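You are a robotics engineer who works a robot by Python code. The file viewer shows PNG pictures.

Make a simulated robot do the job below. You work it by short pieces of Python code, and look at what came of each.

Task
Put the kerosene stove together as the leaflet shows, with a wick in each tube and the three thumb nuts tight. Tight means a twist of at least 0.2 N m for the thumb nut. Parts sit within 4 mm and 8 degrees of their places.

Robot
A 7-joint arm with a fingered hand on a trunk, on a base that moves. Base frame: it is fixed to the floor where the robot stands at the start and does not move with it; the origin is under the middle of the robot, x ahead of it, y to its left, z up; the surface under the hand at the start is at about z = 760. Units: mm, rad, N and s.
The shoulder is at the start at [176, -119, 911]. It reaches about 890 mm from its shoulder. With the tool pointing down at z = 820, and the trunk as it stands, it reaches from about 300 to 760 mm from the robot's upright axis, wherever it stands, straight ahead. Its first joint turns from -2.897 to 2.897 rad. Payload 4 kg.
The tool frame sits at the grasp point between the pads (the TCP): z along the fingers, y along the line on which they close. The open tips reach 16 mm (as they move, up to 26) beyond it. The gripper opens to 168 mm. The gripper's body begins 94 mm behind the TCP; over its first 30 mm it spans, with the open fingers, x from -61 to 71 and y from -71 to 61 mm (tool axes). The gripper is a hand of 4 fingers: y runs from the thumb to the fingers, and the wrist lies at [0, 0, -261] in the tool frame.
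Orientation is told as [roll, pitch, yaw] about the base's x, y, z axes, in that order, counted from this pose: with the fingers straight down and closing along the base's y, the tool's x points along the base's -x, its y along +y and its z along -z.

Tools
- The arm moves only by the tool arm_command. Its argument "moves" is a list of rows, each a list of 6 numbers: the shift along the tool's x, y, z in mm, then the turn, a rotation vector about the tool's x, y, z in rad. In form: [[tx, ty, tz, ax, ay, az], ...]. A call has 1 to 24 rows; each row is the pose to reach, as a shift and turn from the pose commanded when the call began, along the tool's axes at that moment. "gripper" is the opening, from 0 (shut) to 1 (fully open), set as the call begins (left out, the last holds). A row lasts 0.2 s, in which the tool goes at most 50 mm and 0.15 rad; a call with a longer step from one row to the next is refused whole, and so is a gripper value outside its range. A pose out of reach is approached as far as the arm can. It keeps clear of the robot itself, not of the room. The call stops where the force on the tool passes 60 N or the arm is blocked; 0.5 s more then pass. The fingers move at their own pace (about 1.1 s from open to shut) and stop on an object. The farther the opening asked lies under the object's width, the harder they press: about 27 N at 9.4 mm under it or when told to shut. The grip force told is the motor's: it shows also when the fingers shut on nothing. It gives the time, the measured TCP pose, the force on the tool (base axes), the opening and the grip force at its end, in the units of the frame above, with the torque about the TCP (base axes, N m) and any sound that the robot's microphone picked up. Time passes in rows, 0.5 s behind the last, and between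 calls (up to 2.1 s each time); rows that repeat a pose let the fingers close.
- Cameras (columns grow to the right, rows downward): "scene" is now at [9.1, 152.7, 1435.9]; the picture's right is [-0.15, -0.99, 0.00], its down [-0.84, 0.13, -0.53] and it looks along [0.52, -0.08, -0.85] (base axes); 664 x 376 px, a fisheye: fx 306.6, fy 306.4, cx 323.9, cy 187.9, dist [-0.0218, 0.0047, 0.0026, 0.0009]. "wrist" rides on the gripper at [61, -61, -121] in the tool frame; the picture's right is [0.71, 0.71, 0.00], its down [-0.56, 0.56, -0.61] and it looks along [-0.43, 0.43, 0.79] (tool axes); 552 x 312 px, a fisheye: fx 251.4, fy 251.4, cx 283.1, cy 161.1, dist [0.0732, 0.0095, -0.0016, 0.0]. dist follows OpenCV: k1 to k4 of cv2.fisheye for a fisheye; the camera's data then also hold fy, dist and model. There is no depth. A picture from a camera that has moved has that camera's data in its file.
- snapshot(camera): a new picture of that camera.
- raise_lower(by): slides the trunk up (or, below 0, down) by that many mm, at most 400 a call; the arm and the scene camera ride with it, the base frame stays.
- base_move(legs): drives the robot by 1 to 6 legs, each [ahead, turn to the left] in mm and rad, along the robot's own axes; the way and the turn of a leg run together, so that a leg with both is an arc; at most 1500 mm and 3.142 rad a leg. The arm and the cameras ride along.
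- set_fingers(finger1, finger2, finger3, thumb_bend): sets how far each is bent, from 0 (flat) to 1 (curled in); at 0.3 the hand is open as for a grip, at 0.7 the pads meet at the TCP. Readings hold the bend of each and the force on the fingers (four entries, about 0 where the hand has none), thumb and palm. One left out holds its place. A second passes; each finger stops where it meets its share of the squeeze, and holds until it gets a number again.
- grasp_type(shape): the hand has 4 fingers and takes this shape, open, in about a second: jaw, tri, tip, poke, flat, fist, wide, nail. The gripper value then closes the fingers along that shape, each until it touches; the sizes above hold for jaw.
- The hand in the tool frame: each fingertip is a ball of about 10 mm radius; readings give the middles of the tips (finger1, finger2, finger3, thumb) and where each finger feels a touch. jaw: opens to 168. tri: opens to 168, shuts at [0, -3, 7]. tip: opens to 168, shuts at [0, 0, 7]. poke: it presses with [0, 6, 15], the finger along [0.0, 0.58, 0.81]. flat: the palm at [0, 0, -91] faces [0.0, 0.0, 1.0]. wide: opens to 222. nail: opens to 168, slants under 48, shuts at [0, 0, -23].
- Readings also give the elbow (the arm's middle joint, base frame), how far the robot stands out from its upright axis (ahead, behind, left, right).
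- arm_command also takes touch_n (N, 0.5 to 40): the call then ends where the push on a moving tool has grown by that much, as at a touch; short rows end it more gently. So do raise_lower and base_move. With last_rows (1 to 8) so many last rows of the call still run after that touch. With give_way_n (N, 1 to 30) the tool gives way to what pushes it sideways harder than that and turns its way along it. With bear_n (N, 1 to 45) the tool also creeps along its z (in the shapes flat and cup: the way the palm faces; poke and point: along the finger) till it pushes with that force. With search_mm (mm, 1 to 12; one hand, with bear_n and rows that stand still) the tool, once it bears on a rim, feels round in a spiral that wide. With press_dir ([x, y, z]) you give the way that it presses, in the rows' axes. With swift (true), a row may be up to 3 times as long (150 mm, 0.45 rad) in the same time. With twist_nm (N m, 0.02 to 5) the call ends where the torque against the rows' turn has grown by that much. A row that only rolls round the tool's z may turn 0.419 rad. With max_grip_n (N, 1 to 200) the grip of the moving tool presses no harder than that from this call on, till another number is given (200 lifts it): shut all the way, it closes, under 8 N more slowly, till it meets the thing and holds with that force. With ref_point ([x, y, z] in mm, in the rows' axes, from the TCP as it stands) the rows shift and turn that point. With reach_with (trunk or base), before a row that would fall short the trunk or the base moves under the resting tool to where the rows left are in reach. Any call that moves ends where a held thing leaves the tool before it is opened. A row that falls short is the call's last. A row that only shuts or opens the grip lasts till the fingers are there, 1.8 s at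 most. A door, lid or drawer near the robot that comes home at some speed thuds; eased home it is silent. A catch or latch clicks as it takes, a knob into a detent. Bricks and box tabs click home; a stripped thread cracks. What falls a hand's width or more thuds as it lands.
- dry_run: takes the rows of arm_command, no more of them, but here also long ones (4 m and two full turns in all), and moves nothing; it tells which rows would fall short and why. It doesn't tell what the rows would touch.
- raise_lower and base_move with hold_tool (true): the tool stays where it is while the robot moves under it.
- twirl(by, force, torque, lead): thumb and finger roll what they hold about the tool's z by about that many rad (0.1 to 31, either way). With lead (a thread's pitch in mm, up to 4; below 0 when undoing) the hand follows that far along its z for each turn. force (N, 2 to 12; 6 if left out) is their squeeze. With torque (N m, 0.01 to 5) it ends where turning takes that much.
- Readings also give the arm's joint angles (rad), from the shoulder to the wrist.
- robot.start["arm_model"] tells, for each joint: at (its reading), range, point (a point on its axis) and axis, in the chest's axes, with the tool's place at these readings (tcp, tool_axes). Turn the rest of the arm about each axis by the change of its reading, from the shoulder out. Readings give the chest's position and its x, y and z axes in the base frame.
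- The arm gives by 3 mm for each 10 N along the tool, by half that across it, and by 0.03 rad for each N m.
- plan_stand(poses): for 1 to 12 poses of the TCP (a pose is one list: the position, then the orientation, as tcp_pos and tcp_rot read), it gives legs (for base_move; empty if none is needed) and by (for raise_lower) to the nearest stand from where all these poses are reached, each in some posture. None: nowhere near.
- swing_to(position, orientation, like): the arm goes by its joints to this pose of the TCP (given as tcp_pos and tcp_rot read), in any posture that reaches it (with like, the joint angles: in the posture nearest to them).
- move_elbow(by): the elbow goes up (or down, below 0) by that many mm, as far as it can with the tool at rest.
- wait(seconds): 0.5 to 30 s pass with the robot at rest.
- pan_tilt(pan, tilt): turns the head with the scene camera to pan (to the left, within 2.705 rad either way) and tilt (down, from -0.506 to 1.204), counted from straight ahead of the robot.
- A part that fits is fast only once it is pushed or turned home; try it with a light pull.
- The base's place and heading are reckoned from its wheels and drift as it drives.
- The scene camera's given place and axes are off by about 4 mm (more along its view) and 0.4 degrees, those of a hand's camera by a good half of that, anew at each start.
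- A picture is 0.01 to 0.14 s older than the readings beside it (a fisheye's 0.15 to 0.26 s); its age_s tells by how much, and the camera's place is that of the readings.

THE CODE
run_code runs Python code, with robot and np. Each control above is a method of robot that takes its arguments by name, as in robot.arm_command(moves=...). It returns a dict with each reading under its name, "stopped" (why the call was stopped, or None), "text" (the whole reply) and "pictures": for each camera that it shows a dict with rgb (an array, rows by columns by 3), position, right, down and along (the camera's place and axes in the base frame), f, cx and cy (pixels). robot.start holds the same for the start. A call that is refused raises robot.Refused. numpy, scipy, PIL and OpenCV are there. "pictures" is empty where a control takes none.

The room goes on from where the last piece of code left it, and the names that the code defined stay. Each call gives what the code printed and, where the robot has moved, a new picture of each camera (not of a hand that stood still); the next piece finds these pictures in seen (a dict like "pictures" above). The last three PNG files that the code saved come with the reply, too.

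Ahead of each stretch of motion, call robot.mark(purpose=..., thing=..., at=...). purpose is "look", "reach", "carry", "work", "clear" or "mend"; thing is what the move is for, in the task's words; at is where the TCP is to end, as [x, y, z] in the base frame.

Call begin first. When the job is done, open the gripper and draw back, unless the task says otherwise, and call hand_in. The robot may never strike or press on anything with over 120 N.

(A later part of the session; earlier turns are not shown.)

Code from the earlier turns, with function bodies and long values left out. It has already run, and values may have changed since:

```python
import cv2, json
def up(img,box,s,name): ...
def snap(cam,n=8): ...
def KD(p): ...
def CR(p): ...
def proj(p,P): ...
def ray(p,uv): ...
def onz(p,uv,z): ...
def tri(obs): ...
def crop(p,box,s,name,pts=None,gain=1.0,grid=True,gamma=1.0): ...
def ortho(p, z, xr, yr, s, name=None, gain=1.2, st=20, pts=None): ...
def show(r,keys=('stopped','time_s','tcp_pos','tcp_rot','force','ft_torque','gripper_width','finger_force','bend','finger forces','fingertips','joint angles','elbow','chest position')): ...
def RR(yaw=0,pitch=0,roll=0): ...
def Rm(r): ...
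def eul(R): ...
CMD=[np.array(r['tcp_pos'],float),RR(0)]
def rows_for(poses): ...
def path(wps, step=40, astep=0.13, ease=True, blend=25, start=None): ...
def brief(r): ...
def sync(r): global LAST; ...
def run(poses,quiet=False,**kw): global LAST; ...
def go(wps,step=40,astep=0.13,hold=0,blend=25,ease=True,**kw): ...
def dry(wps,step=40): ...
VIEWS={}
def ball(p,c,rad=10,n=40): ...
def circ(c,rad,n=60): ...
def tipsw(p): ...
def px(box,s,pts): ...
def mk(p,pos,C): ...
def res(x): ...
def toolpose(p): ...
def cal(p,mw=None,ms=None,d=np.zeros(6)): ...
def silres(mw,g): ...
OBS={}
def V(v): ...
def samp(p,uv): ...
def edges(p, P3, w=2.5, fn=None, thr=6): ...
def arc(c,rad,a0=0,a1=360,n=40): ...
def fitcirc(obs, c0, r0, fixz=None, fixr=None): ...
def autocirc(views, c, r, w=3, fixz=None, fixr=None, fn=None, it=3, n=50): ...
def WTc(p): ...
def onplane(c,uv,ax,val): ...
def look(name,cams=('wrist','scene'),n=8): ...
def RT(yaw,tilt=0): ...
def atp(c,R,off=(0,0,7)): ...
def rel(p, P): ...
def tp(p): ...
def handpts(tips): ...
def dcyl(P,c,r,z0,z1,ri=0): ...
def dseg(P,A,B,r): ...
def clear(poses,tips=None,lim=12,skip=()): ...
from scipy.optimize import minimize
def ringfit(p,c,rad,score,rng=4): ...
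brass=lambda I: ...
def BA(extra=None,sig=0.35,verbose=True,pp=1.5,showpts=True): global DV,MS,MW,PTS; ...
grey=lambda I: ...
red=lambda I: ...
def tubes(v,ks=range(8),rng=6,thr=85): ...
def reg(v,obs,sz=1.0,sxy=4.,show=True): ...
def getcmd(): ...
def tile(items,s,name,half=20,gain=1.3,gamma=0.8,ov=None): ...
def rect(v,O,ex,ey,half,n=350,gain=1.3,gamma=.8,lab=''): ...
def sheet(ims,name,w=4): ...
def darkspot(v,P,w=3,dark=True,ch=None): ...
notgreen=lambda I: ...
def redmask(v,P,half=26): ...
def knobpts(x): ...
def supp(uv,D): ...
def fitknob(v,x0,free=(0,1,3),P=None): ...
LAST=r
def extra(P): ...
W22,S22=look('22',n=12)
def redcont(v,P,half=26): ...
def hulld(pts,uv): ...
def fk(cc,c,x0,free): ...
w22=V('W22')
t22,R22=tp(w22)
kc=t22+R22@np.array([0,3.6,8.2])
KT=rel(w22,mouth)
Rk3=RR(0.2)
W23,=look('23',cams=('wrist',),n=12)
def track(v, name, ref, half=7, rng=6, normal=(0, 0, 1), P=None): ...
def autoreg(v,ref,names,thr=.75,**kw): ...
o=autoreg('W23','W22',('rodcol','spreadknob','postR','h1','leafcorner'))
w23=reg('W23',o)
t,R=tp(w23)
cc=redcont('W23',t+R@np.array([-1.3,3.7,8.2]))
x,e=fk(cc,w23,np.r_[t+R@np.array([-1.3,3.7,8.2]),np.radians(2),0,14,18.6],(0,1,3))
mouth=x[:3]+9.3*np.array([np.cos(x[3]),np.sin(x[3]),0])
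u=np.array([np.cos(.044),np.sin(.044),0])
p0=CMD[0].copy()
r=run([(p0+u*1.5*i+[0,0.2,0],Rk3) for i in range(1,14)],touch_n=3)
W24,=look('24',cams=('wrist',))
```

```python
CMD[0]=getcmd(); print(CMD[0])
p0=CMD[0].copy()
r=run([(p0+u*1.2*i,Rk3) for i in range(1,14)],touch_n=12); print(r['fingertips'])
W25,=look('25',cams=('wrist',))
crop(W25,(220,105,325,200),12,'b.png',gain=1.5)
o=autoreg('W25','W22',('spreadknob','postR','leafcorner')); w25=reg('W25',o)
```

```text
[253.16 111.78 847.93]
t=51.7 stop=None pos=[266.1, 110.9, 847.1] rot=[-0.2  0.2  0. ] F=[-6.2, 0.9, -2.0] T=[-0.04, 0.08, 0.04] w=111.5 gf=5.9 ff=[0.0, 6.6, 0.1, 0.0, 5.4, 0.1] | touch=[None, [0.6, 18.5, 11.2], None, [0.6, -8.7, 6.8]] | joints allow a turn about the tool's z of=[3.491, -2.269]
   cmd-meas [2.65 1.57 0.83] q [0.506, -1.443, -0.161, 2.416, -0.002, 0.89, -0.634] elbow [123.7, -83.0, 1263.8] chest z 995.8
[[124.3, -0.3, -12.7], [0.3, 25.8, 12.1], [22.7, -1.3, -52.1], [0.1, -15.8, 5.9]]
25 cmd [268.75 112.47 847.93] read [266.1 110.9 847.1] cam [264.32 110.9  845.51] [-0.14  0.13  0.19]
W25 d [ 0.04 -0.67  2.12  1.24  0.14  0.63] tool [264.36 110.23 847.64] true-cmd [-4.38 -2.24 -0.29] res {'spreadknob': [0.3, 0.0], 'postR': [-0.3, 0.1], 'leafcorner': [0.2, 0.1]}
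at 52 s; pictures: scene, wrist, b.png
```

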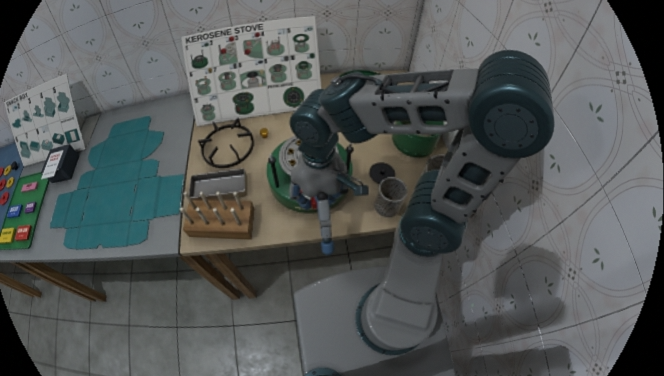

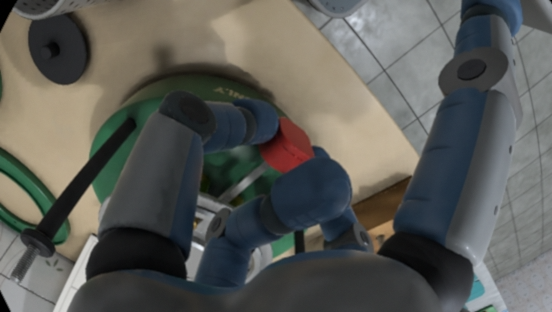

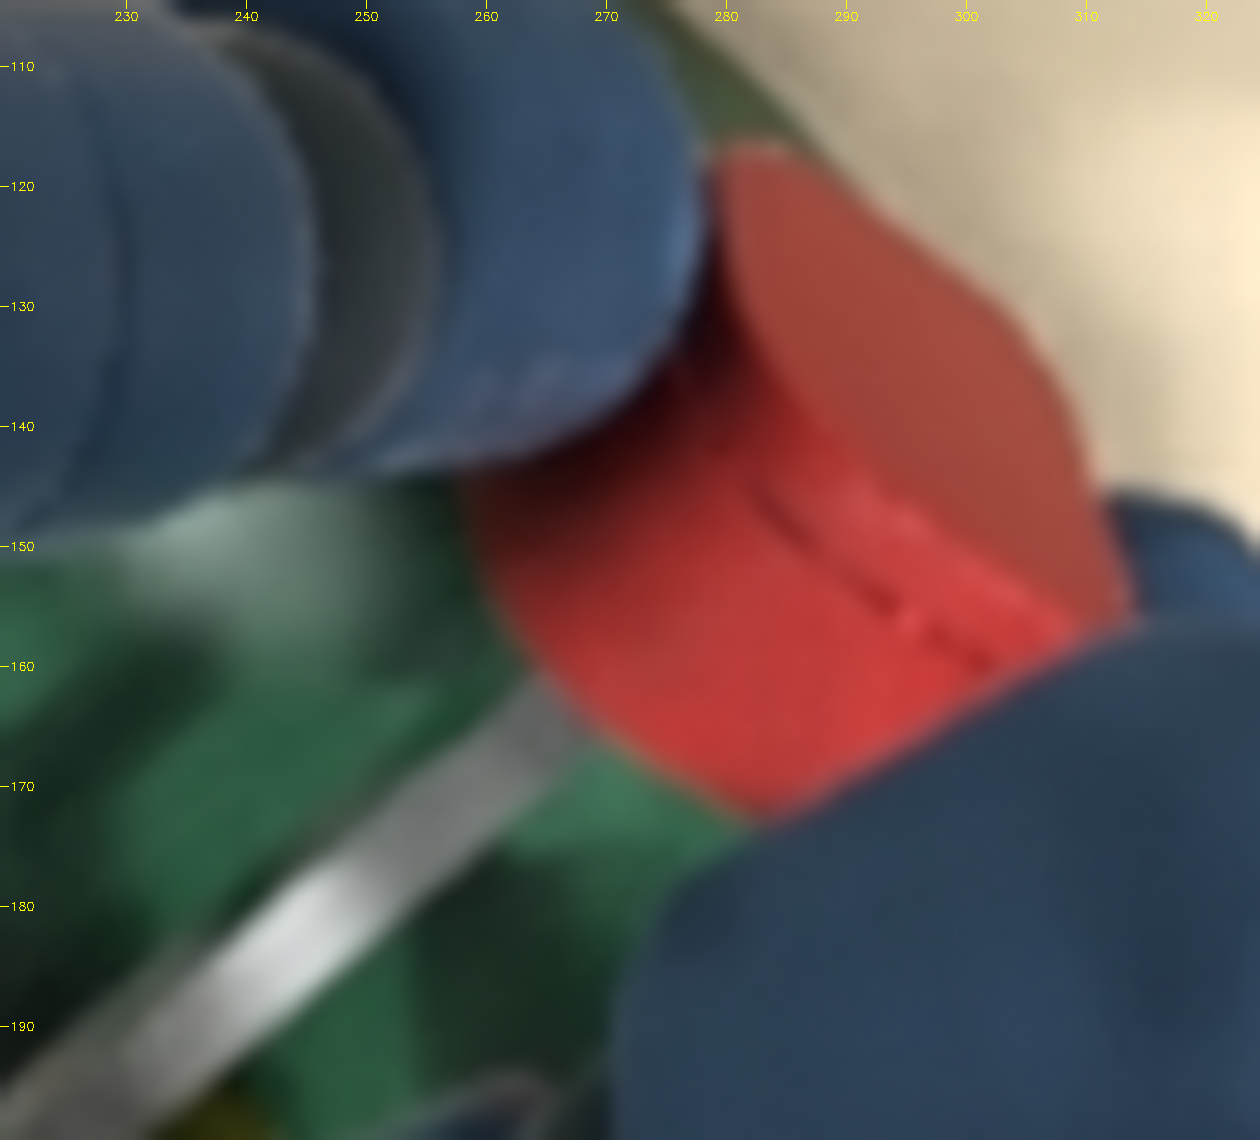

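```python
print(LAST['text'])
S25=look('25',cams=('scene',),n=12)[0]
def shift(a,b,box):
    x0,y0,x1,y1=box; A=a['f32'][y0:y1,x0:x1].mean(2).astype(np.float32); B=b['f32'][y0:y1,x0:x1].mean(2).astype(np.float32)
    M=np.eye(2,3,dtype=np.float32); cc_,M=cv2.findTransformECC(A,B,M,cv2.MOTION_TRANSLATION,(3,100,1e-6),None,1); return M[:,2],round(cc_,3)
for nm,b in dict(postR=(340,140,356,178),postL=(264,152,282,190),spreader=(368,158,396,178),tray=(186,165,250,195)).items(): print(nm,shift(S22,S25,b))
t,R=tp(w25); cc=redcont('W25',t+R@np.array([0,3.7,8.2])); x,e=fk(cc,w25,np.r_[t+R@np.array([0,3.7,8.2]),np.radians(2),0,14,18.6],(0,1,3)); mouth=x[:3]+9.3*np.array([np.cos(x[3]),np.sin(x[3]),0]); print('mouth',mouth,np.degrees(x[3]),'collar',PTS['rodcol'])
```

```text
time_s: 51.7
tcp_pos: [266.1, 110.9, 847.1]
tcp_rot: [-0.003, 0.003, 0.0]
force: [-6.2, 0.9, -2.0]
ft_torque: [-0.04, 0.08, 0.04]
gripper_width: 111.5
finger_force: 5.9
shape: fingers
bend: [0.05, 0.61, 1.0, 0.66]
finger forces: [0.0, 6.6, 0.1, 0.0, 5.4, 0.1]
fingertips: [[124.3, -0.3, -12.7], [0.3, 25.8, 12.1], [22.7, -1.3, -52.1], [0.1, -15.8, 5.9]]
touch: [-, [0.6, 18.5, 11.2], -, [0.6, -8.7, 6.8]]
joint angles: [0.506, -1.443, -0.161, 2.416, -0.002, 0.89, -0.634]
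elbow: [123.7, -83.0, 1263.8]
joints allow a turn about the tool's z of: [3.491, -2.269]
trunk travel left (down, up): [-481.0, 109.0]
robot x, y, heading: [-81.9, -0.7, 0.008]
stands out: [404.0, 255.0, 267.0, 267.0]
chest position: [-79.2, 1.3, 995.8]
chest axes: [[1.0, 0.0012, 0.0004], [-0.0012, 1.0, -0.0002], [-0.0004, 0.0002, 1.0]]
head pan, tilt: [-0.148, 1.012]
postR (array([ 0.42, -1.77], dtype=float32), 0.64)
postL (array([-0.03, -0.05], dtype=float32), 0.999)
spreader (array([ 0.03, -0.04], dtype=float32), 0.984)
tray (array([ 0.02, -0.07], dtype=float32), 0.997)
mouth [273.97 114.62 839.43] 10.235665805264993 collar [273.04 114.81 841.83]
at 52 s; pictures: none, as the robot has not moved
```

```python
p0=CMD[0].copy()
r=run([(p0+u*0.9*i,Rk3) for i in range(1,7)],touch_n=7); print(r['fingertips'])
W26,S26=look('26')
crop(W26,(220,105,325,200),12,'b.png',gain=1.5)
for nm,b in dict(postL=(264,152,282,190),tray=(186,165,250,195)).items(): print(nm,shift(S22,S26,b))
o=autoreg('W26','W22',('spreadknob','postR','leafcorner')); w26=reg('W26',o)
```

```text
t=53.3 stop=None pos=[272.2, 112.4, 846.3] rot=[-0.1  0.1 -0.1] F=[-4.1, 0.0, 0.1] T=[0.0, 0.05, 0.03] w=110.9 gf=4.8 ff=[0.0, 5.1, 0.0, 0.0, 4.5, 0.1] | touch=[None, [0.0, 17.3, 10.0], None, [0.1, -8.5, 6.2]] | joints allow a turn about the tool's z of=[3.665, -2.269]
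   cmd-meas [1.94 0.31 1.63] q [0.506, -1.426, -0.145, 2.4, -0.002, 0.888, -0.651] elbow [123.1, -82.4, 1261.9] chest z 995.8
[[124.3, -0.3, -12.7], [0.0, 23.4, 11.5], [22.7, -1.3, -52.1], [0.9, -14.5, 5.3]]
26 cmd [274.14 112.71 847.93] read [272.2 112.4 846.3] cam [271.81 111.92 846.81] [-0.08  0.09  0.19]
postL (array([-0.04, -0.  ], dtype=float32), 0.999)
tray (array([-0.02,  0.  ], dtype=float32), 0.999)
W26 d [-0.77 -1.14  1.28  1.89  0.34  0.85] tool [271.04 110.78 848.09] true-cmd [-3.1  -1.92  0.16] res {'spreadknob': [0.4, 0.0], 'postR': [-0.3, 0.1], 'leafcorner': [0.2, 0.1]}
at 53 s; pictures: scene, wrist, b.png
```

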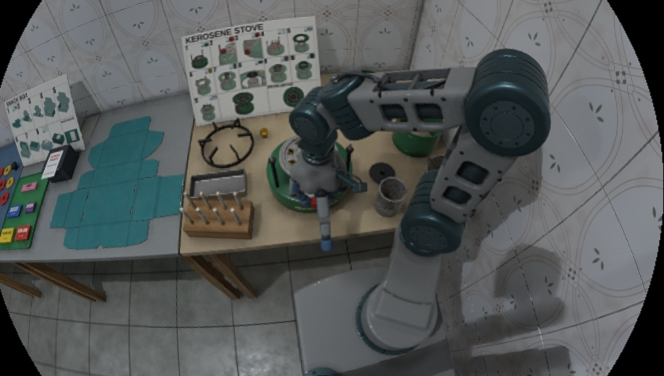

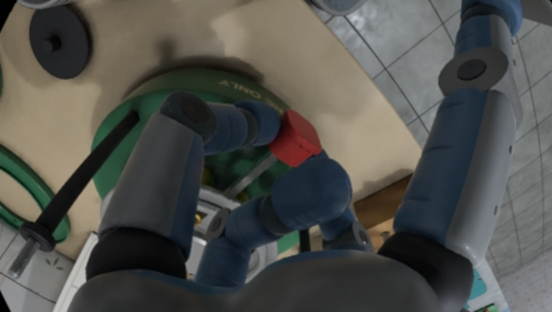

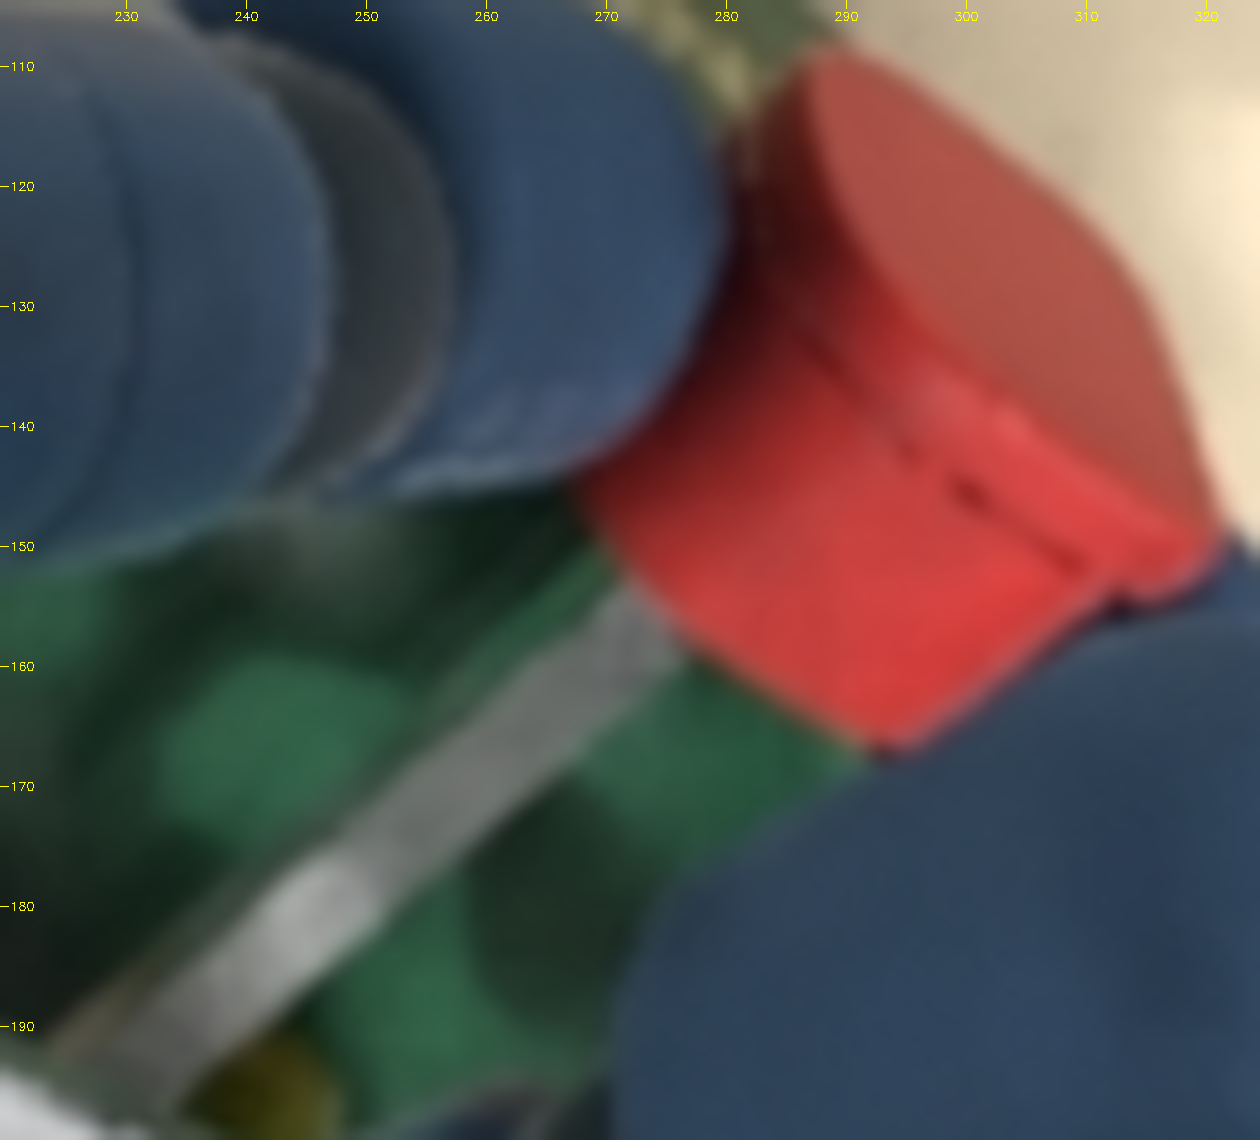

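```python
r=robot.set_fingers(finger1=0.72); LAST=r; brief(r); print(r['bend'],r['fingertips'])
for i in range(3):
    r=robot.wait(seconds=1.0); LAST=r; brief(r); print(r['bend'],r['fingertips'])
    if 'heard' in r or r['finger forces'][0]>9: break
W27,S27=look('27')
for nm,b in dict(postL=(264,152,282,190),tray=(186,165,250,195)).items(): print(nm,shift(S22,S27,b))
```

```text
t=54.5 stop=None pos=[274.0, 112.9, 846.8] rot=[0. 0. 0.] F=[-0.6, 1.8, 0.2] T=[0.05, 0.01, 0.01] w=64.4 gf=5.3 ff=[0.0, 5.5, 0.0, 0.0, 4.1, 0.0] | mean force=[-1.71, 2.26, -0.33] | touch=[None, [0.1, 16.6, 9.6], None, [0.4, -10.9, 7.2]]
[0.37, 0.63, 1.0, 0.65] [[77.0, 0.2, 11.6], [0.4, 22.0, 9.9], [22.7, -1.3, -52.1], [0.5, -17.9, 6.2]]
t=55.5 stop=None pos=[273.2, 111.9, 848.1] rot=[-0.1  0.   0. ] F=[-0.4, -1.4, 0.9] T=[-0.01, -0.01, 0.04] w=43.6 gf=7.1 ff=[0.0, 5.7, 0.0, 0.0, 7.0, 0.0] | mean force=[0.16, -0.79, 0.5] | touch=[None, [0.3, 18.0, 10.2], None, [-0.1, -9.1, 8.0]]
[0.47, 0.62, 1.0, 0.67] [[56.0, -1.0, 15.4], [0.1, 22.5, 11.1], [22.7, -1.3, -52.1], [0.0, -17.4, 7.1]]
t=56.5 stop=None pos=[273.2, 111.9, 848.1] rot=[-0.1  0.   0.1] F=[-0.3, -2.1, 0.5] T=[0.01, 0.01, 0.02] w=43.6 gf=6.5 ff=[0.1, 5.6, 0.0, 0.0, 7.2, 0.1] | mean force=[0.56, -1.6, 0.78] | touch=[None, [0.2, 18.3, 10.8], None, [0.7, -9.8, 8.3]]
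[0.47, 0.62, 1.0, 0.67] [[56.0, -1.0, 15.4], [0.1, 22.5, 11.1], [22.7, -1.3, -52.1], [0.0, -17.4, 7.1]]
t=57.5 stop=None pos=[273.2, 111.9, 848.1] rot=[-0.1  0.   0.1] F=[-0.5, -2.4, 0.6] T=[-0.05, -0.02, 0.04] w=43.6 gf=6.7 ff=[0.0, 5.5, 0.1, 0.0, 7.1, 0.0] | mean force=[0.53, -1.52, 0.83] | touch=[None, [0.3, 17.8, 10.5], None, [0.6, -9.2, 8.2]]
[0.47, 0.62, 1.0, 0.67] [[56.0, -1.0, 15.4], [0.1, 22.5, 11.1], [22.7, -1.3, -52.1], [0.0, -17.4, 7.1]]
27 cmd [274.14 112.71 847.93] read [273.2 111.9 848.1] cam [272.83 110.99 848.17] [-0.22  0.01 -0.05]
postL (array([-0.09,  0.07], dtype=float32), 0.993)
tray (array([-0.01,  0.02], dtype=float32), 0.998)
at 58 s; pictures: scene, wrist
```

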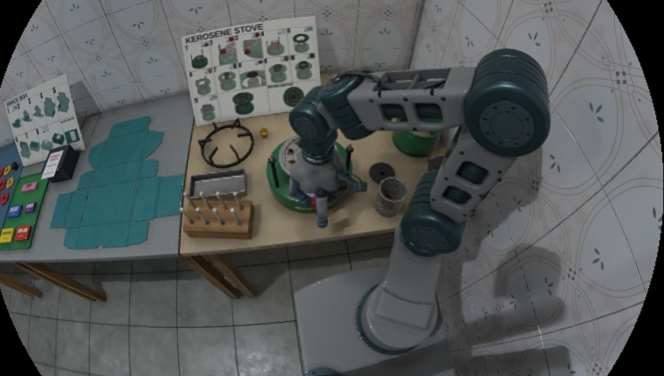

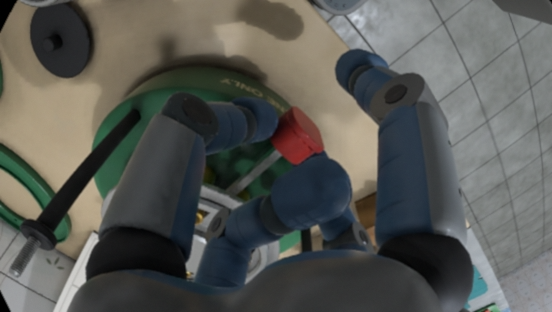

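```python
r=robot.set_fingers(finger1=0.74); LAST=r; brief(r); print(r['bend'],r['fingertips'])
W28,S28=look('28')
for nm,b in dict(postL=(264,152,282,190),tray=(186,165,250,195)).items(): print(nm,shift(S22,S28,b))
```

```text
t=58.8 stop=None pos=[273.1, 112.0, 847.5] rot=[-0.1  0.1  0. ] F=[-2.4, -0.3, 0.0] T=[-0.03, 0.02, 0.01] w=13.8 gf=9.8 ff=[6.8, 6.0, 0.1, 0.0, 7.3, 0.0] | mean force=[-0.61, 0.74, 0.68] | touch=[[15.9, 0.0, 9.7], [-0.6, 17.4, 10.0], None, [0.1, -9.0, 8.3]]
[0.62, 0.63, 1.0, 0.68] [[22.5, 0.1, 10.4], [0.1, 22.5, 11.1], [22.7, -1.3, -52.1], [0.0, -16.6, 8.7]]
28 cmd [274.14 112.71 847.93] read [273.1 112.  847.5] cam [272.55 112.53 848.4 ] [-0.21  0.18 -0.03]
postL (array([-0.02, -0.01], dtype=float32), 0.999)
tray (array([ 0.02, -0.05], dtype=float32), 0.998)
at 59 s; pictures: scene, wrist
```

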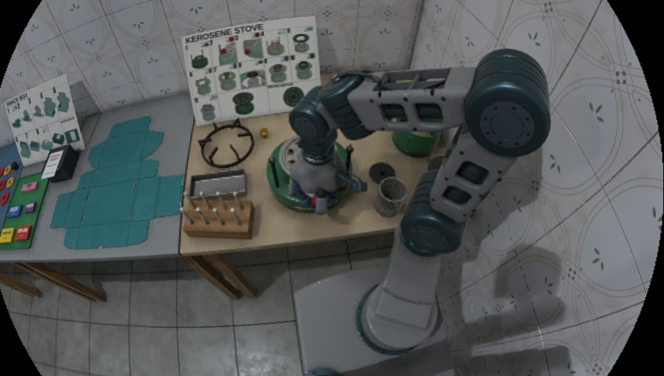

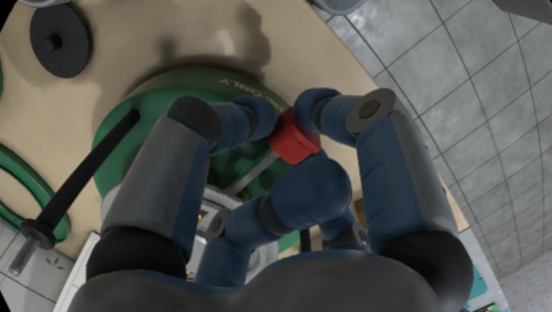

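```python
p0=CMD[0].copy()
r=run([(p0+u*1.0*i,Rk3) for i in range(1,8)],touch_n=11); print(r['bend'],r['fingertips'])
W29,S29=look('29')
for nm,b in dict(postL=(264,152,282,190),tray=(186,165,250,195)).items(): print(nm,shift(S22,S29,b))
```

```text
t=60.5 stop=stopped in row 6: the force on the tool changed by as much as was asked; the commanded pose now lies on the row's line, as far along as the tool got pos=[272.9, 113.2, 847.8] rot=[-0.4  0.5 -0.1] F=[-5.5, 1.5, 0.4] T=[0.02, 0.08, 0.02] w=14.7 gf=7.5 ff=[7.7, 5.0, 0.0, 0.0, 2.2, 0.0] | touch=[[16.6, 0.4, 10.3], [0.2, 18.6, 10.1], None, [0.2, -9.7, 7.3]] | joints allow a turn about the tool's z of=[3.665, -2.269] | stopped in row 6=the force on the tool changed by as much as was asked; the commanded pose now lies on the row's line, as far along as the tool got
   cmd-meas [0. 0. 0.] q [0.503, -1.417, -0.138, 2.395, -0.003, 0.894, -0.653] elbow [126.3, -80.2, 1261.6] chest z 995.8
[0.62, 0.63, 1.0, 0.65] [[22.5, 0.1, 10.4], [0.1, 23.7, 10.1], [22.7, -1.3, -52.1], [0.9, -18.4, 6.4]]
29 cmd [272.9 113.2 847.8] read [272.9 113.2 847.8] cam [272.52 113.34 847.23] [-0.34  0.29  0.05]
postL (array([-0.  , -0.05], dtype=float32), 0.999)
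tray (array([ 0.01, -0.  ], dtype=float32), 0.999)
at 61 s; pictures: scene, wrist
```

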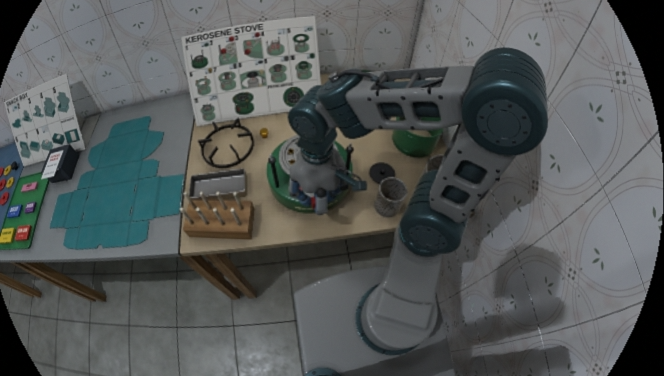

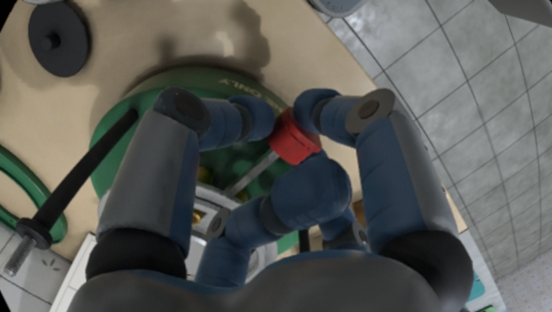

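```python
CMD[0]=getcmd(); CMD[1]=Rk3; print(CMD[0])
r=robot.set_fingers(finger1=0.5,finger2=0.69,thumb_bend=0.668); LAST=r; brief(r); print(r['bend'],r['fingertips'])
W30,=look('30',cams=('wrist',))
p0=CMD[0].copy()
r=run([(p0-u*1.0*i,Rk3) for i in range(1,7)]+[(p0-u*6,Rk3)]*2); print(r['bend'],r['fingertips'])
W31,=look('31',cams=('wrist',))
for v in ('W30','W31'):
    w=reg(v,autoreg(v,'W22',('spreadknob','postR','leafcorner'))); 
sheet([rect(v,(265,114,842),(0,-1,0),(-1,0,0),32,n=460) for v in ('W26','W30','W31')],'a.png',3)
```

```text
[274.   112.16 848.12]
t=61.4 stop=None pos=[274.2, 112.7, 848.1] rot=[-0.1  0.1  0. ] F=[-1.6, 2.7, 0.4] T=[0.07, 0.0, 0.01] w=31.3 gf=6.0 ff=[0.0, 7.8, 0.0, 0.0, 4.6, 0.0] | mean force=[-3.17, 2.91, 0.8] | touch=[None, [0.0, 17.2, 10.7], None, [0.5, -10.8, 7.4]]
[0.54, 0.63, 1.0, 0.66] [[42.2, 0.1, 11.7], [-0.7, 22.6, 11.4], [22.7, -1.3, -52.1], [0.4, -18.2, 6.8]]
30 cmd [274.   112.16 848.12] read [274.2 112.7 848.1] cam [272.67 113.06 847.96] [-0.23  0.19  0.03]
t=63.1 stop=None pos=[269.7, 112.4, 846.9] rot=[ 0.1 -0.1  0.1] F=[0.8, 3.6, -0.5] T=[0.09, -0.01, 0.01] w=35.6 gf=6.6 ff=[0.0, 8.1, 0.1, 0.1, 4.5, 0.1] | mean force=[1.21, 3.25, 0.33] | touch=[None, [-0.2, 17.1, 11.3], None, [0.3, -9.9, 6.9]] | joints allow a turn about the tool's z of=[3.665, -2.269]
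   cmd-meas [-1.7  -0.51  1.22] q [0.504, -1.438, -0.162, 2.416, 0.0, 0.887, -0.634] elbow [123.7, -83.1, 1260.5] chest z 995.8
[0.52, 0.63, 1.0, 0.66] [[46.6, 0.2, 10.4], [-0.7, 22.6, 11.4], [22.7, -1.3, -52.1], [0.4, -18.2, 6.8]]
31 cmd [268.   111.89 848.12] read [269.7 112.4 846.9] cam [267.89 112.4  848.55] [-0.03 -0.07  0.06]
W30 d [ 0.59 -0.81  0.34  3.16 -0.42  3.21] tool [273.26 112.25 848.29] true-cmd [-0.74  0.09  0.18] res {'spreadknob': [0.3, 0.1], 'postR': [-0.3, -0.1], 'leafcorner': [0.6, 0.4]}
W31 d [-0.52 -1.31 -0.16  3.27  0.1   2.34] tool [267.37 111.09 848.39] true-cmd [-0.63 -0.8   0.27] res {'spreadknob': [0.4, 0.1], 'postR': [-0.3, -0.1], 'leafcorner': [0.5, 0.2]}
at 63 s; pictures: scene, wrist, a.png
```

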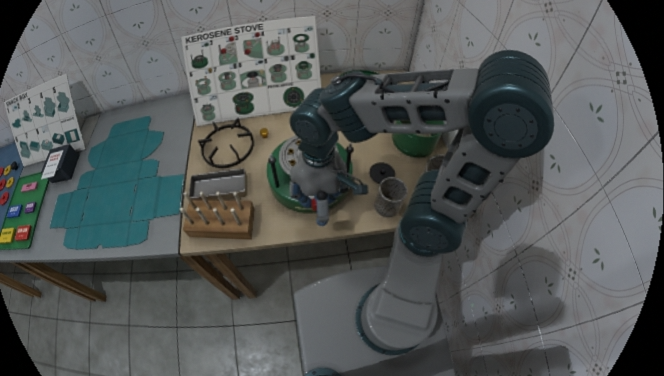

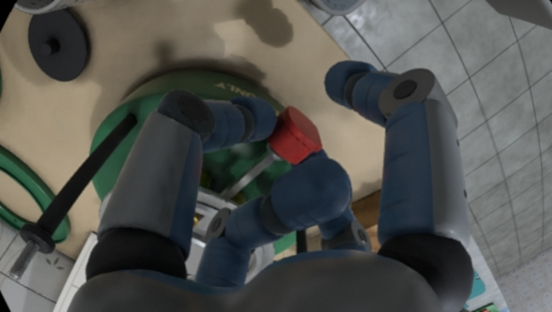

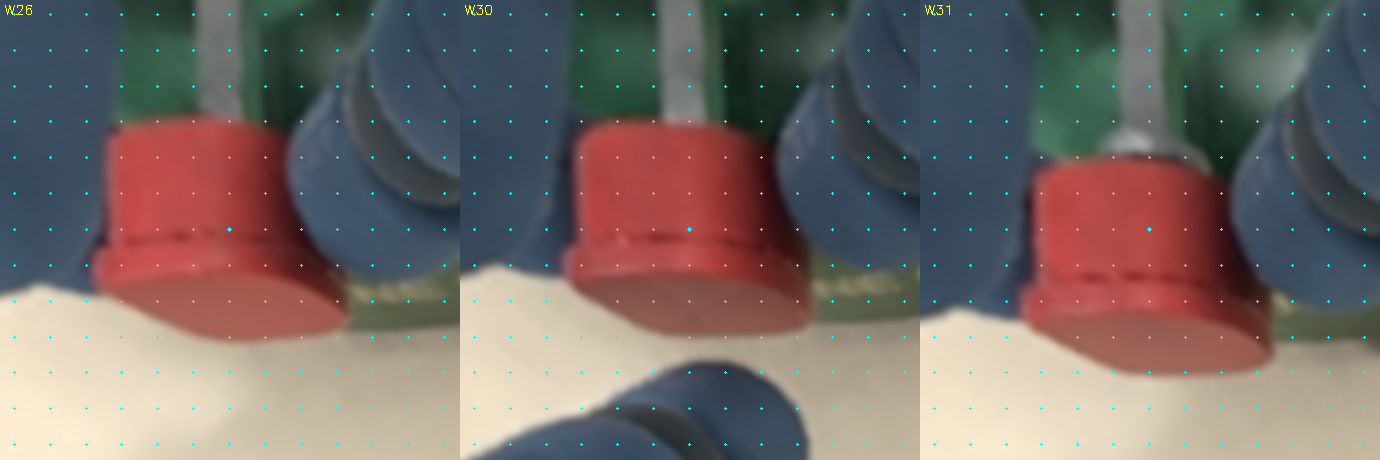

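```python
r=run([(CMD[0]+u*2*i+[0,0.7*i,0],Rk3) for i in range(1,4)])
r=robot.set_fingers(finger1=0.74); LAST=r; brief(r); print(r['bend'],r['fingertips'])
if r['finger forces'][0]<2:
    r=robot.set_fingers(finger1=0.74); LAST=r; brief(r); print(r['bend'],r['fingertips'])
p0=CMD[0].copy()
r=run([(p0+u*1.2*i,Rk3) for i in range(1,12)],touch_n=23); print(r['bend'],r['fingertips'])
W32,S32=look('32')
for nm,b in dict(postL=(264,152,282,190),tray=(186,165,250,195)).items(): print(nm,shift(S22,S32,b))
w=reg('W32',autoreg('W32','W22',('spreadknob','postR','leafcorner')))
sheet([rect(v,(265,114,842),(0,-1,0),(-1,0,0),32,n=460) for v in ('W26','W30','W32')],'a.png',3)
```

```text
t=64.2 stop=None pos=[273.5, 115.9, 848.6] rot=[0.  0.  0.1] F=[0.3, 2.0, 0.2] T=[-0.01, -0.02, 0.01] w=37.6 gf=4.9 ff=[0.1, 5.8, 0.0, 0.1, 3.4, 0.1] | touch=[None, [-0.7, 16.3, 10.0], None, [-0.6, -12.3, 9.2]] | joints allow a turn about the tool's z of=[3.665, -2.269]
   cmd-meas [ 0.5  -1.64 -0.48] q [0.499, -1.422, -0.147, 2.398, -0.002, 0.89, -0.646] elbow [125.3, -79.1, 1261.0] chest z 995.8
t=65.6 stop=None pos=[272.4, 114.4, 847.6] rot=[-0.1  0.1  0.1] F=[-4.2, 2.0, -0.4] T=[0.06, 0.01, 0.04] w=15.2 gf=6.1 ff=[5.3, 5.7, 0.0, 0.0, 1.3, 0.0] | mean force=[-0.23, 0.76, 0.37] | touch=[[15.3, 0.3, 8.7], [0.4, 15.4, 10.0], None, [0.9, -12.1, 7.8]]
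[0.63, 0.64, 1.0, 0.65] [[22.8, 0.0, 8.9], [0.1, 21.0, 10.1], [22.7, -1.3, -52.1], [0.1, -20.7, 7.7]]
t=68.3 stop=stopped in row 11: the held thing left the tool; the commanded pose is now the measured one pos=[281.1, 114.9, 849.5] rot=[0.  0.7 0.2] F=[-3.6, 0.3, 3.7] T=[-0.04, 0.12, -0.03] w=19.6 gf=9.1 ff=[10.7, 7.1, 0.1, 0.1, 0.8, 0.1] | touch=[[24.0, 0.6, 10.4], [4.5, 11.4, 7.5], None, [5.2, -10.3, 6.7]] | joints allow a turn about the tool's z of=[3.665, -2.269] | stopped in row 11=the held thing left the tool; the commanded pose is now the measured one
   cmd-meas [0. 0. 0.] q [0.501, -1.384, -0.115, 2.365, -0.016, 0.904, -0.677] elbow [132.1, -76.8, 1261.2] chest z 995.7
[0.6, 0.68, 1.0, 0.66] [[29.4, -0.3, 10.7], [-0.1, 13.0, 8.2], [22.7, -1.3, -52.1], [-0.7, -18.8, 7.2]]
32 cmd [281.1 114.9 849.5] read [281.1 114.9 849.5] cam [281.52 114.82 849.03] [-0.2   0.82  0.14]
postL (array([ 0.02, -0.03], dtype=float32), 0.999)
tray (array([ 0.02, -0.08], dtype=float32), 0.996)
W32 d [-0.96 -1.28  0.82  3.38 -0.3   2.07] tool [280.56 113.54 849.84] true-cmd [-0.54 -1.36  0.34] res {'spreadknob': [0.5, 0.1], 'postR': [-0.3, -0.0], 'leafcorner': [0.4, 0.4]}
at 68 s; pictures: scene, wrist, a.png
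```

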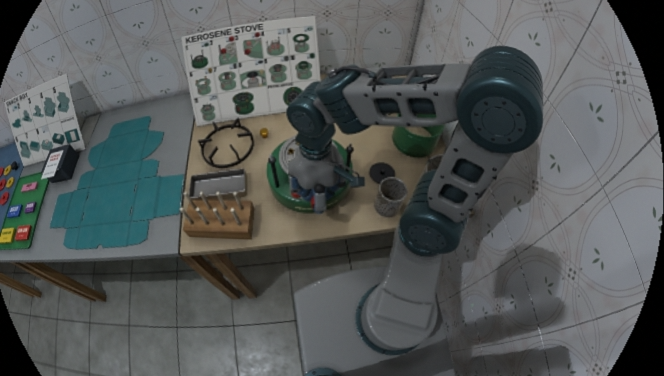

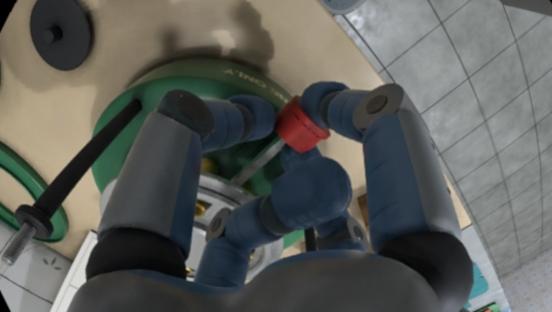

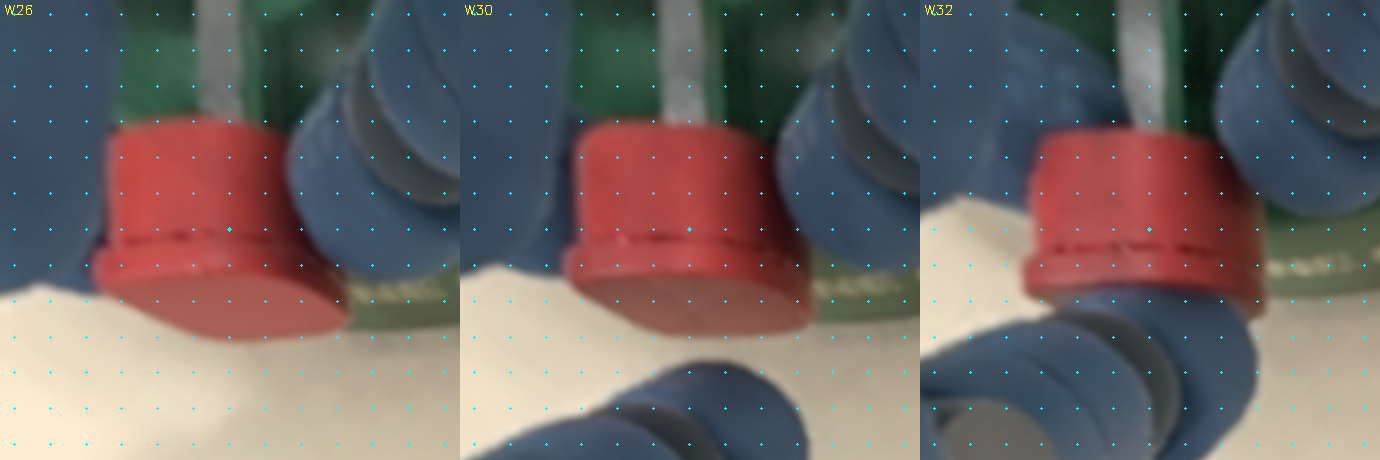

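```python
CMD[0]=getcmd(); print(CMD[0])
r=robot.set_fingers(finger1=0.45,finger2=0.655,thumb_bend=0.62); LAST=r; brief(r); print(r['bend'],r['fingertips'])
p0=CMD[0].copy()
r=go([(p0+[0,0,32],Rk3),(p0+[-10,3,38],Rk3),((232,126,884),Rk3),((232,128,866),Rk3)],step=20,blend=6)
r=robot.set_fingers(thumb_bend=0.70,finger2=0.6); LAST=r; print(r['bend'],r['fingertips'])
r=go([((236,129,849),Rk3)],step=10,hold=2)
W33,=look('33',cams=('wrist',))
w=reg('W33',autoreg('W33','W22',('spreadknob','postR','leafcorner')))
print('thumb centre',tp(w)[0]+tp(w)[1]@(np.array(r['fingertips'][3])+[0,-4.5,0]))
crop(W33,(170,80,340,230),7,'a.png',gain=1.4,pts=proj(w,knobpts(np.r_[263.7,114.4,841.8,.044,0,14,18.6])))
```

```text
[281.98 115.4  848.33]
t=69.7 stop=None pos=[282.6, 116.0, 848.4] rot=[-0.2  0.6  0.2] F=[0.3, -0.3, 0.7] T=[-0.01, 0.0, 0.01] w=48.8 gf=0.0 ff=[0.0, 0.0, 0.0, 0.0, 0.0, 0.0] | mean force=[-1.08, 0.25, 0.32]
[0.47, 0.65, 1.0, 0.62] [[58.1, -1.0, 6.8], [0.6, 20.5, 7.3], [22.7, -1.3, -52.1], [-0.3, -25.5, 6.1]]
t=71.5 stop=None pos=[232.3, 127.3, 864.6] rot=[-0.2 -0.1  0.2] F=[0.0, 0.3, 0.7] T=[-0.01, 0.0, 0.0] w=51.5 gf=0.0 ff=[0.0, 0.1, 0.1, 0.0, 0.0, 0.0] | joints allow a turn about the tool's z of=[3.491, -2.443]
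   cmd-meas [-0.3  0.7  1.4] q [0.433, -1.532, -0.269, 2.443, 0.003, 0.97, -0.476] elbow [114.0, -98.4, 1258.6] chest z 995.8
[0.45, 0.6, 1.0, 0.71] [[61.5, -0.5, 6.4], [-0.3, 29.7, 5.9], [22.7, -1.3, -52.1], [-0.4, -9.8, 6.3]]
t=73.5 stop=None pos=[236.6, 127.7, 848.9] rot=[-0.2 -0.1  0.2] F=[0.2, -0.2, -0.7] T=[0.0, 0.03, -0.01] w=47.0 gf=0.2 ff=[0.0, 0.0, 0.1, 0.1, 0.0, 0.1] | mean force=[0.24, -0.08, -0.17] | joints allow a turn about the tool's z of=[3.491, -2.443]
   cmd-meas [-0.6  1.3  0.1] q [0.428, -1.513, -0.223, 2.47, 0.002, 0.899, -0.489] elbow [122.4, -87.3, 1259.2] chest z 995.8
33 cmd [236. 129. 849.] read [236.6 127.7 848.9] cam [236.74 128.28 848.97] [-0.15 -0.02  0.19]
  weak leafcorner 0.72
W33 d [-0.94 -1.33  0.29  0.31  0.01 -0.03] tool [235.8  126.95 849.26] true-cmd [-0.2  -2.05  0.26] res {'spreadknob': [0.1, 0.0], 'postR': [-0.1, 0.0]}
thumb centre [236.05 112.93 842.89]
at 74 s; pictures: scene, wrist, a.png
```

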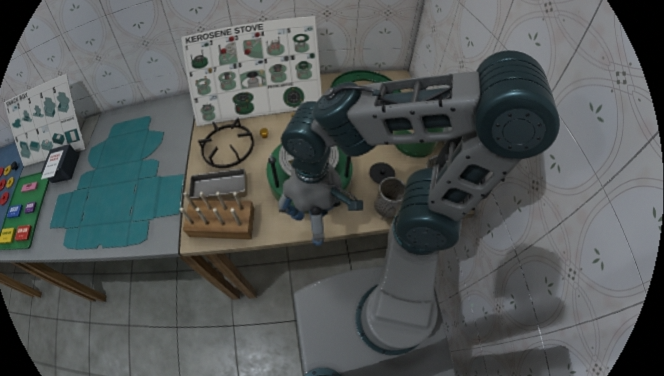

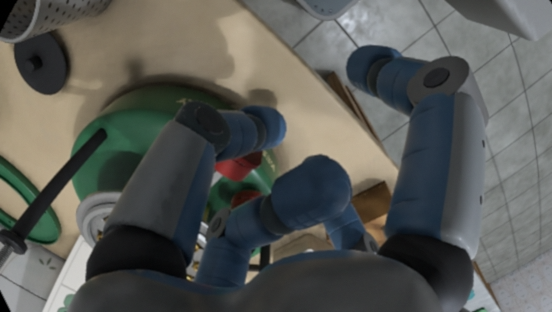

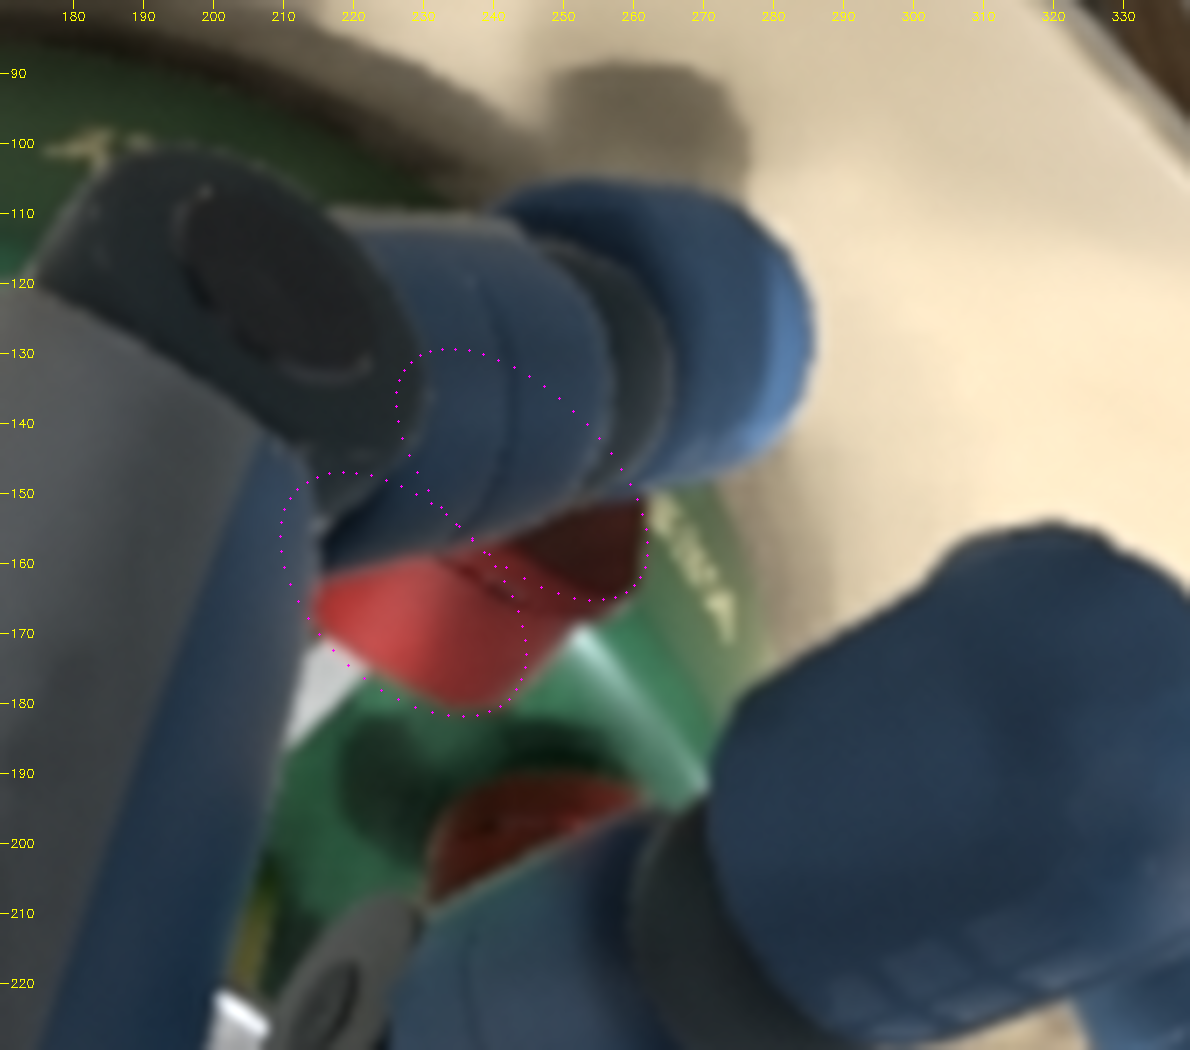

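```python
p0=CMD[0].copy()
r=run([(p0+u*(2+1.3*i)+[0,0.6,0],Rk3) for i in range(0,17)],touch_n=26); print(r['bend'],r['fingertips'])
W34,S34=look('34')
for nm,b in dict(postL=(264,152,282,190),postR=(340,140,356,178),tray=(186,165,250,195)).items(): print(nm,shift(S22,S34,b))
```

```text
t=77.5 stop=None pos=[253.6, 129.3, 849.4] rot=[-0.5  0.3  0.2] F=[-15.3, 0.5, 0.0] T=[0.0, 0.07, -0.17] w=46.8 gf=7.9 ff=[0.0, 0.0, 0.1, 0.0, 15.3, 0.0] | touch=[None, None, None, [-7.0, -10.1, 3.9]] | joints allow a turn about the tool's z of=[3.491, -2.443]
   cmd-meas [ 5.18  1.3  -0.4 ] q [0.435, -1.449, -0.175, 2.424, -0.003, 0.901, -0.557] elbow [126.2, -78.8, 1259.2] chest z 997.2
[0.45, 0.6, 1.0, 0.7] [[61.5, -0.5, 6.4], [-0.3, 29.7, 5.9], [22.7, -1.3, -52.1], [0.2, -8.6, 5.7]]
34 cmd [258.78 130.6  849.  ] read [253.6 129.3 849.4] cam [254.23 127.73 848.78] [-0.44  0.15 -0.04]
postL (array([ 0.05, -1.77], dtype=float32), 0.991)
postR (array([-0.53, -2.97], dtype=float32), 0.746)
tray (array([-0.04,  0.01], dtype=float32), 0.997)
at 78 s; pictures: scene, wrist
```

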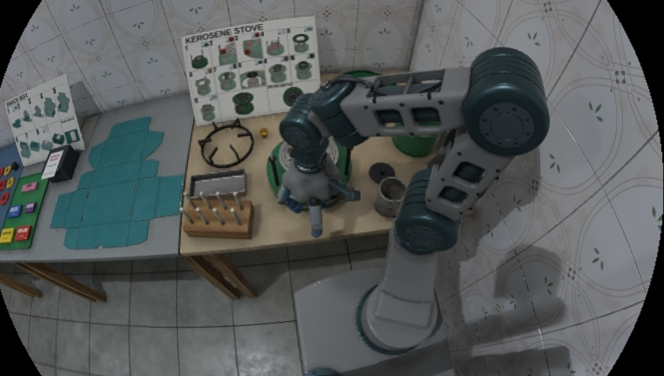

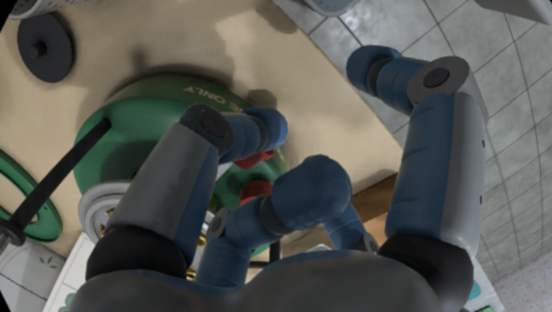

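```python
robot.mark(purpose='clear',thing='wick knob',at=[283,165,1000])
wps=[((232,129,852),Rk3),((232,133,900),Rk3),((250,145,985),RR(15)),((283,165,1000),RR(40))]
print(clear(path(wps,8,blend=10),lim=20))
r=go(wps,step=40,blend=10)
robot.mark(purpose='reach',thing='wick',at=[300,310,860])
r=robot.grasp_type(shape='jaw'); LAST=r; brief(r); print(r['bend'],r['fingertips'])
W35,S35=look('35',n=14)
crop(W35,(0,0,552,312),2.6,'a.png',gain=1.2,pts=proj(V('W35'),np.array([PTS[k] for k in PTS])))
crop(W35,(200,0,360,90),8,'b.png',gain=1.2)
```

```text
{'tank': (19.8, 'f4dist', [255.0, 130.0, 849.0]), 'deck': (18.4, 'f3prox', [255.0, 130.0, 849.0]), 'rod': (-2.0, 'f4dist', [255.0, 130.0, 849.0])}
t=80.5 stop=None pos=[283.2, 162.4, 998.9] rot=[-0.2  0.2 40. ] F=[-1.4, 0.4, 0.1] T=[0.01, -0.01, 0.0] w=46.8 gf=0.0 ff=[0.0, 0.0, 0.0, 0.1, 0.0, 0.0] | joints allow a turn about the tool's z of=[4.363, -1.745]
   cmd-meas [-0.2  2.6  1.1] q [0.363, -1.356, -0.218, 1.915, 0.024, 1.449, -1.3] elbow [125.0, -74.3, 1258.4] chest z 997.3
t=81.4 stop=None pos=[283.0, 162.3, 998.7] rot=[-0.3  0.1 39.9] F=[0.3, -0.1, -1.2] T=[0.0, 0.0, 0.0] w=167.5 gf=0.1 ff=[0.0, 0.1, 0.0, 0.0, 0.0, 0.1]
[0.3, 0.31, 0.32, 0.3] [[92.8, -0.1, 7.3], [0.6, 92.3, 8.6], [-89.4, -0.1, 9.2], [-0.4, -92.3, 6.7]]
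35 cmd [ 283.  165. 1000.] read [283.  162.3 998.7] cam [283.27 164.04 999.3 ] [-0.26  0.12 39.81]
at 81 s; pictures: scene, wrist, a.png, b.png
```

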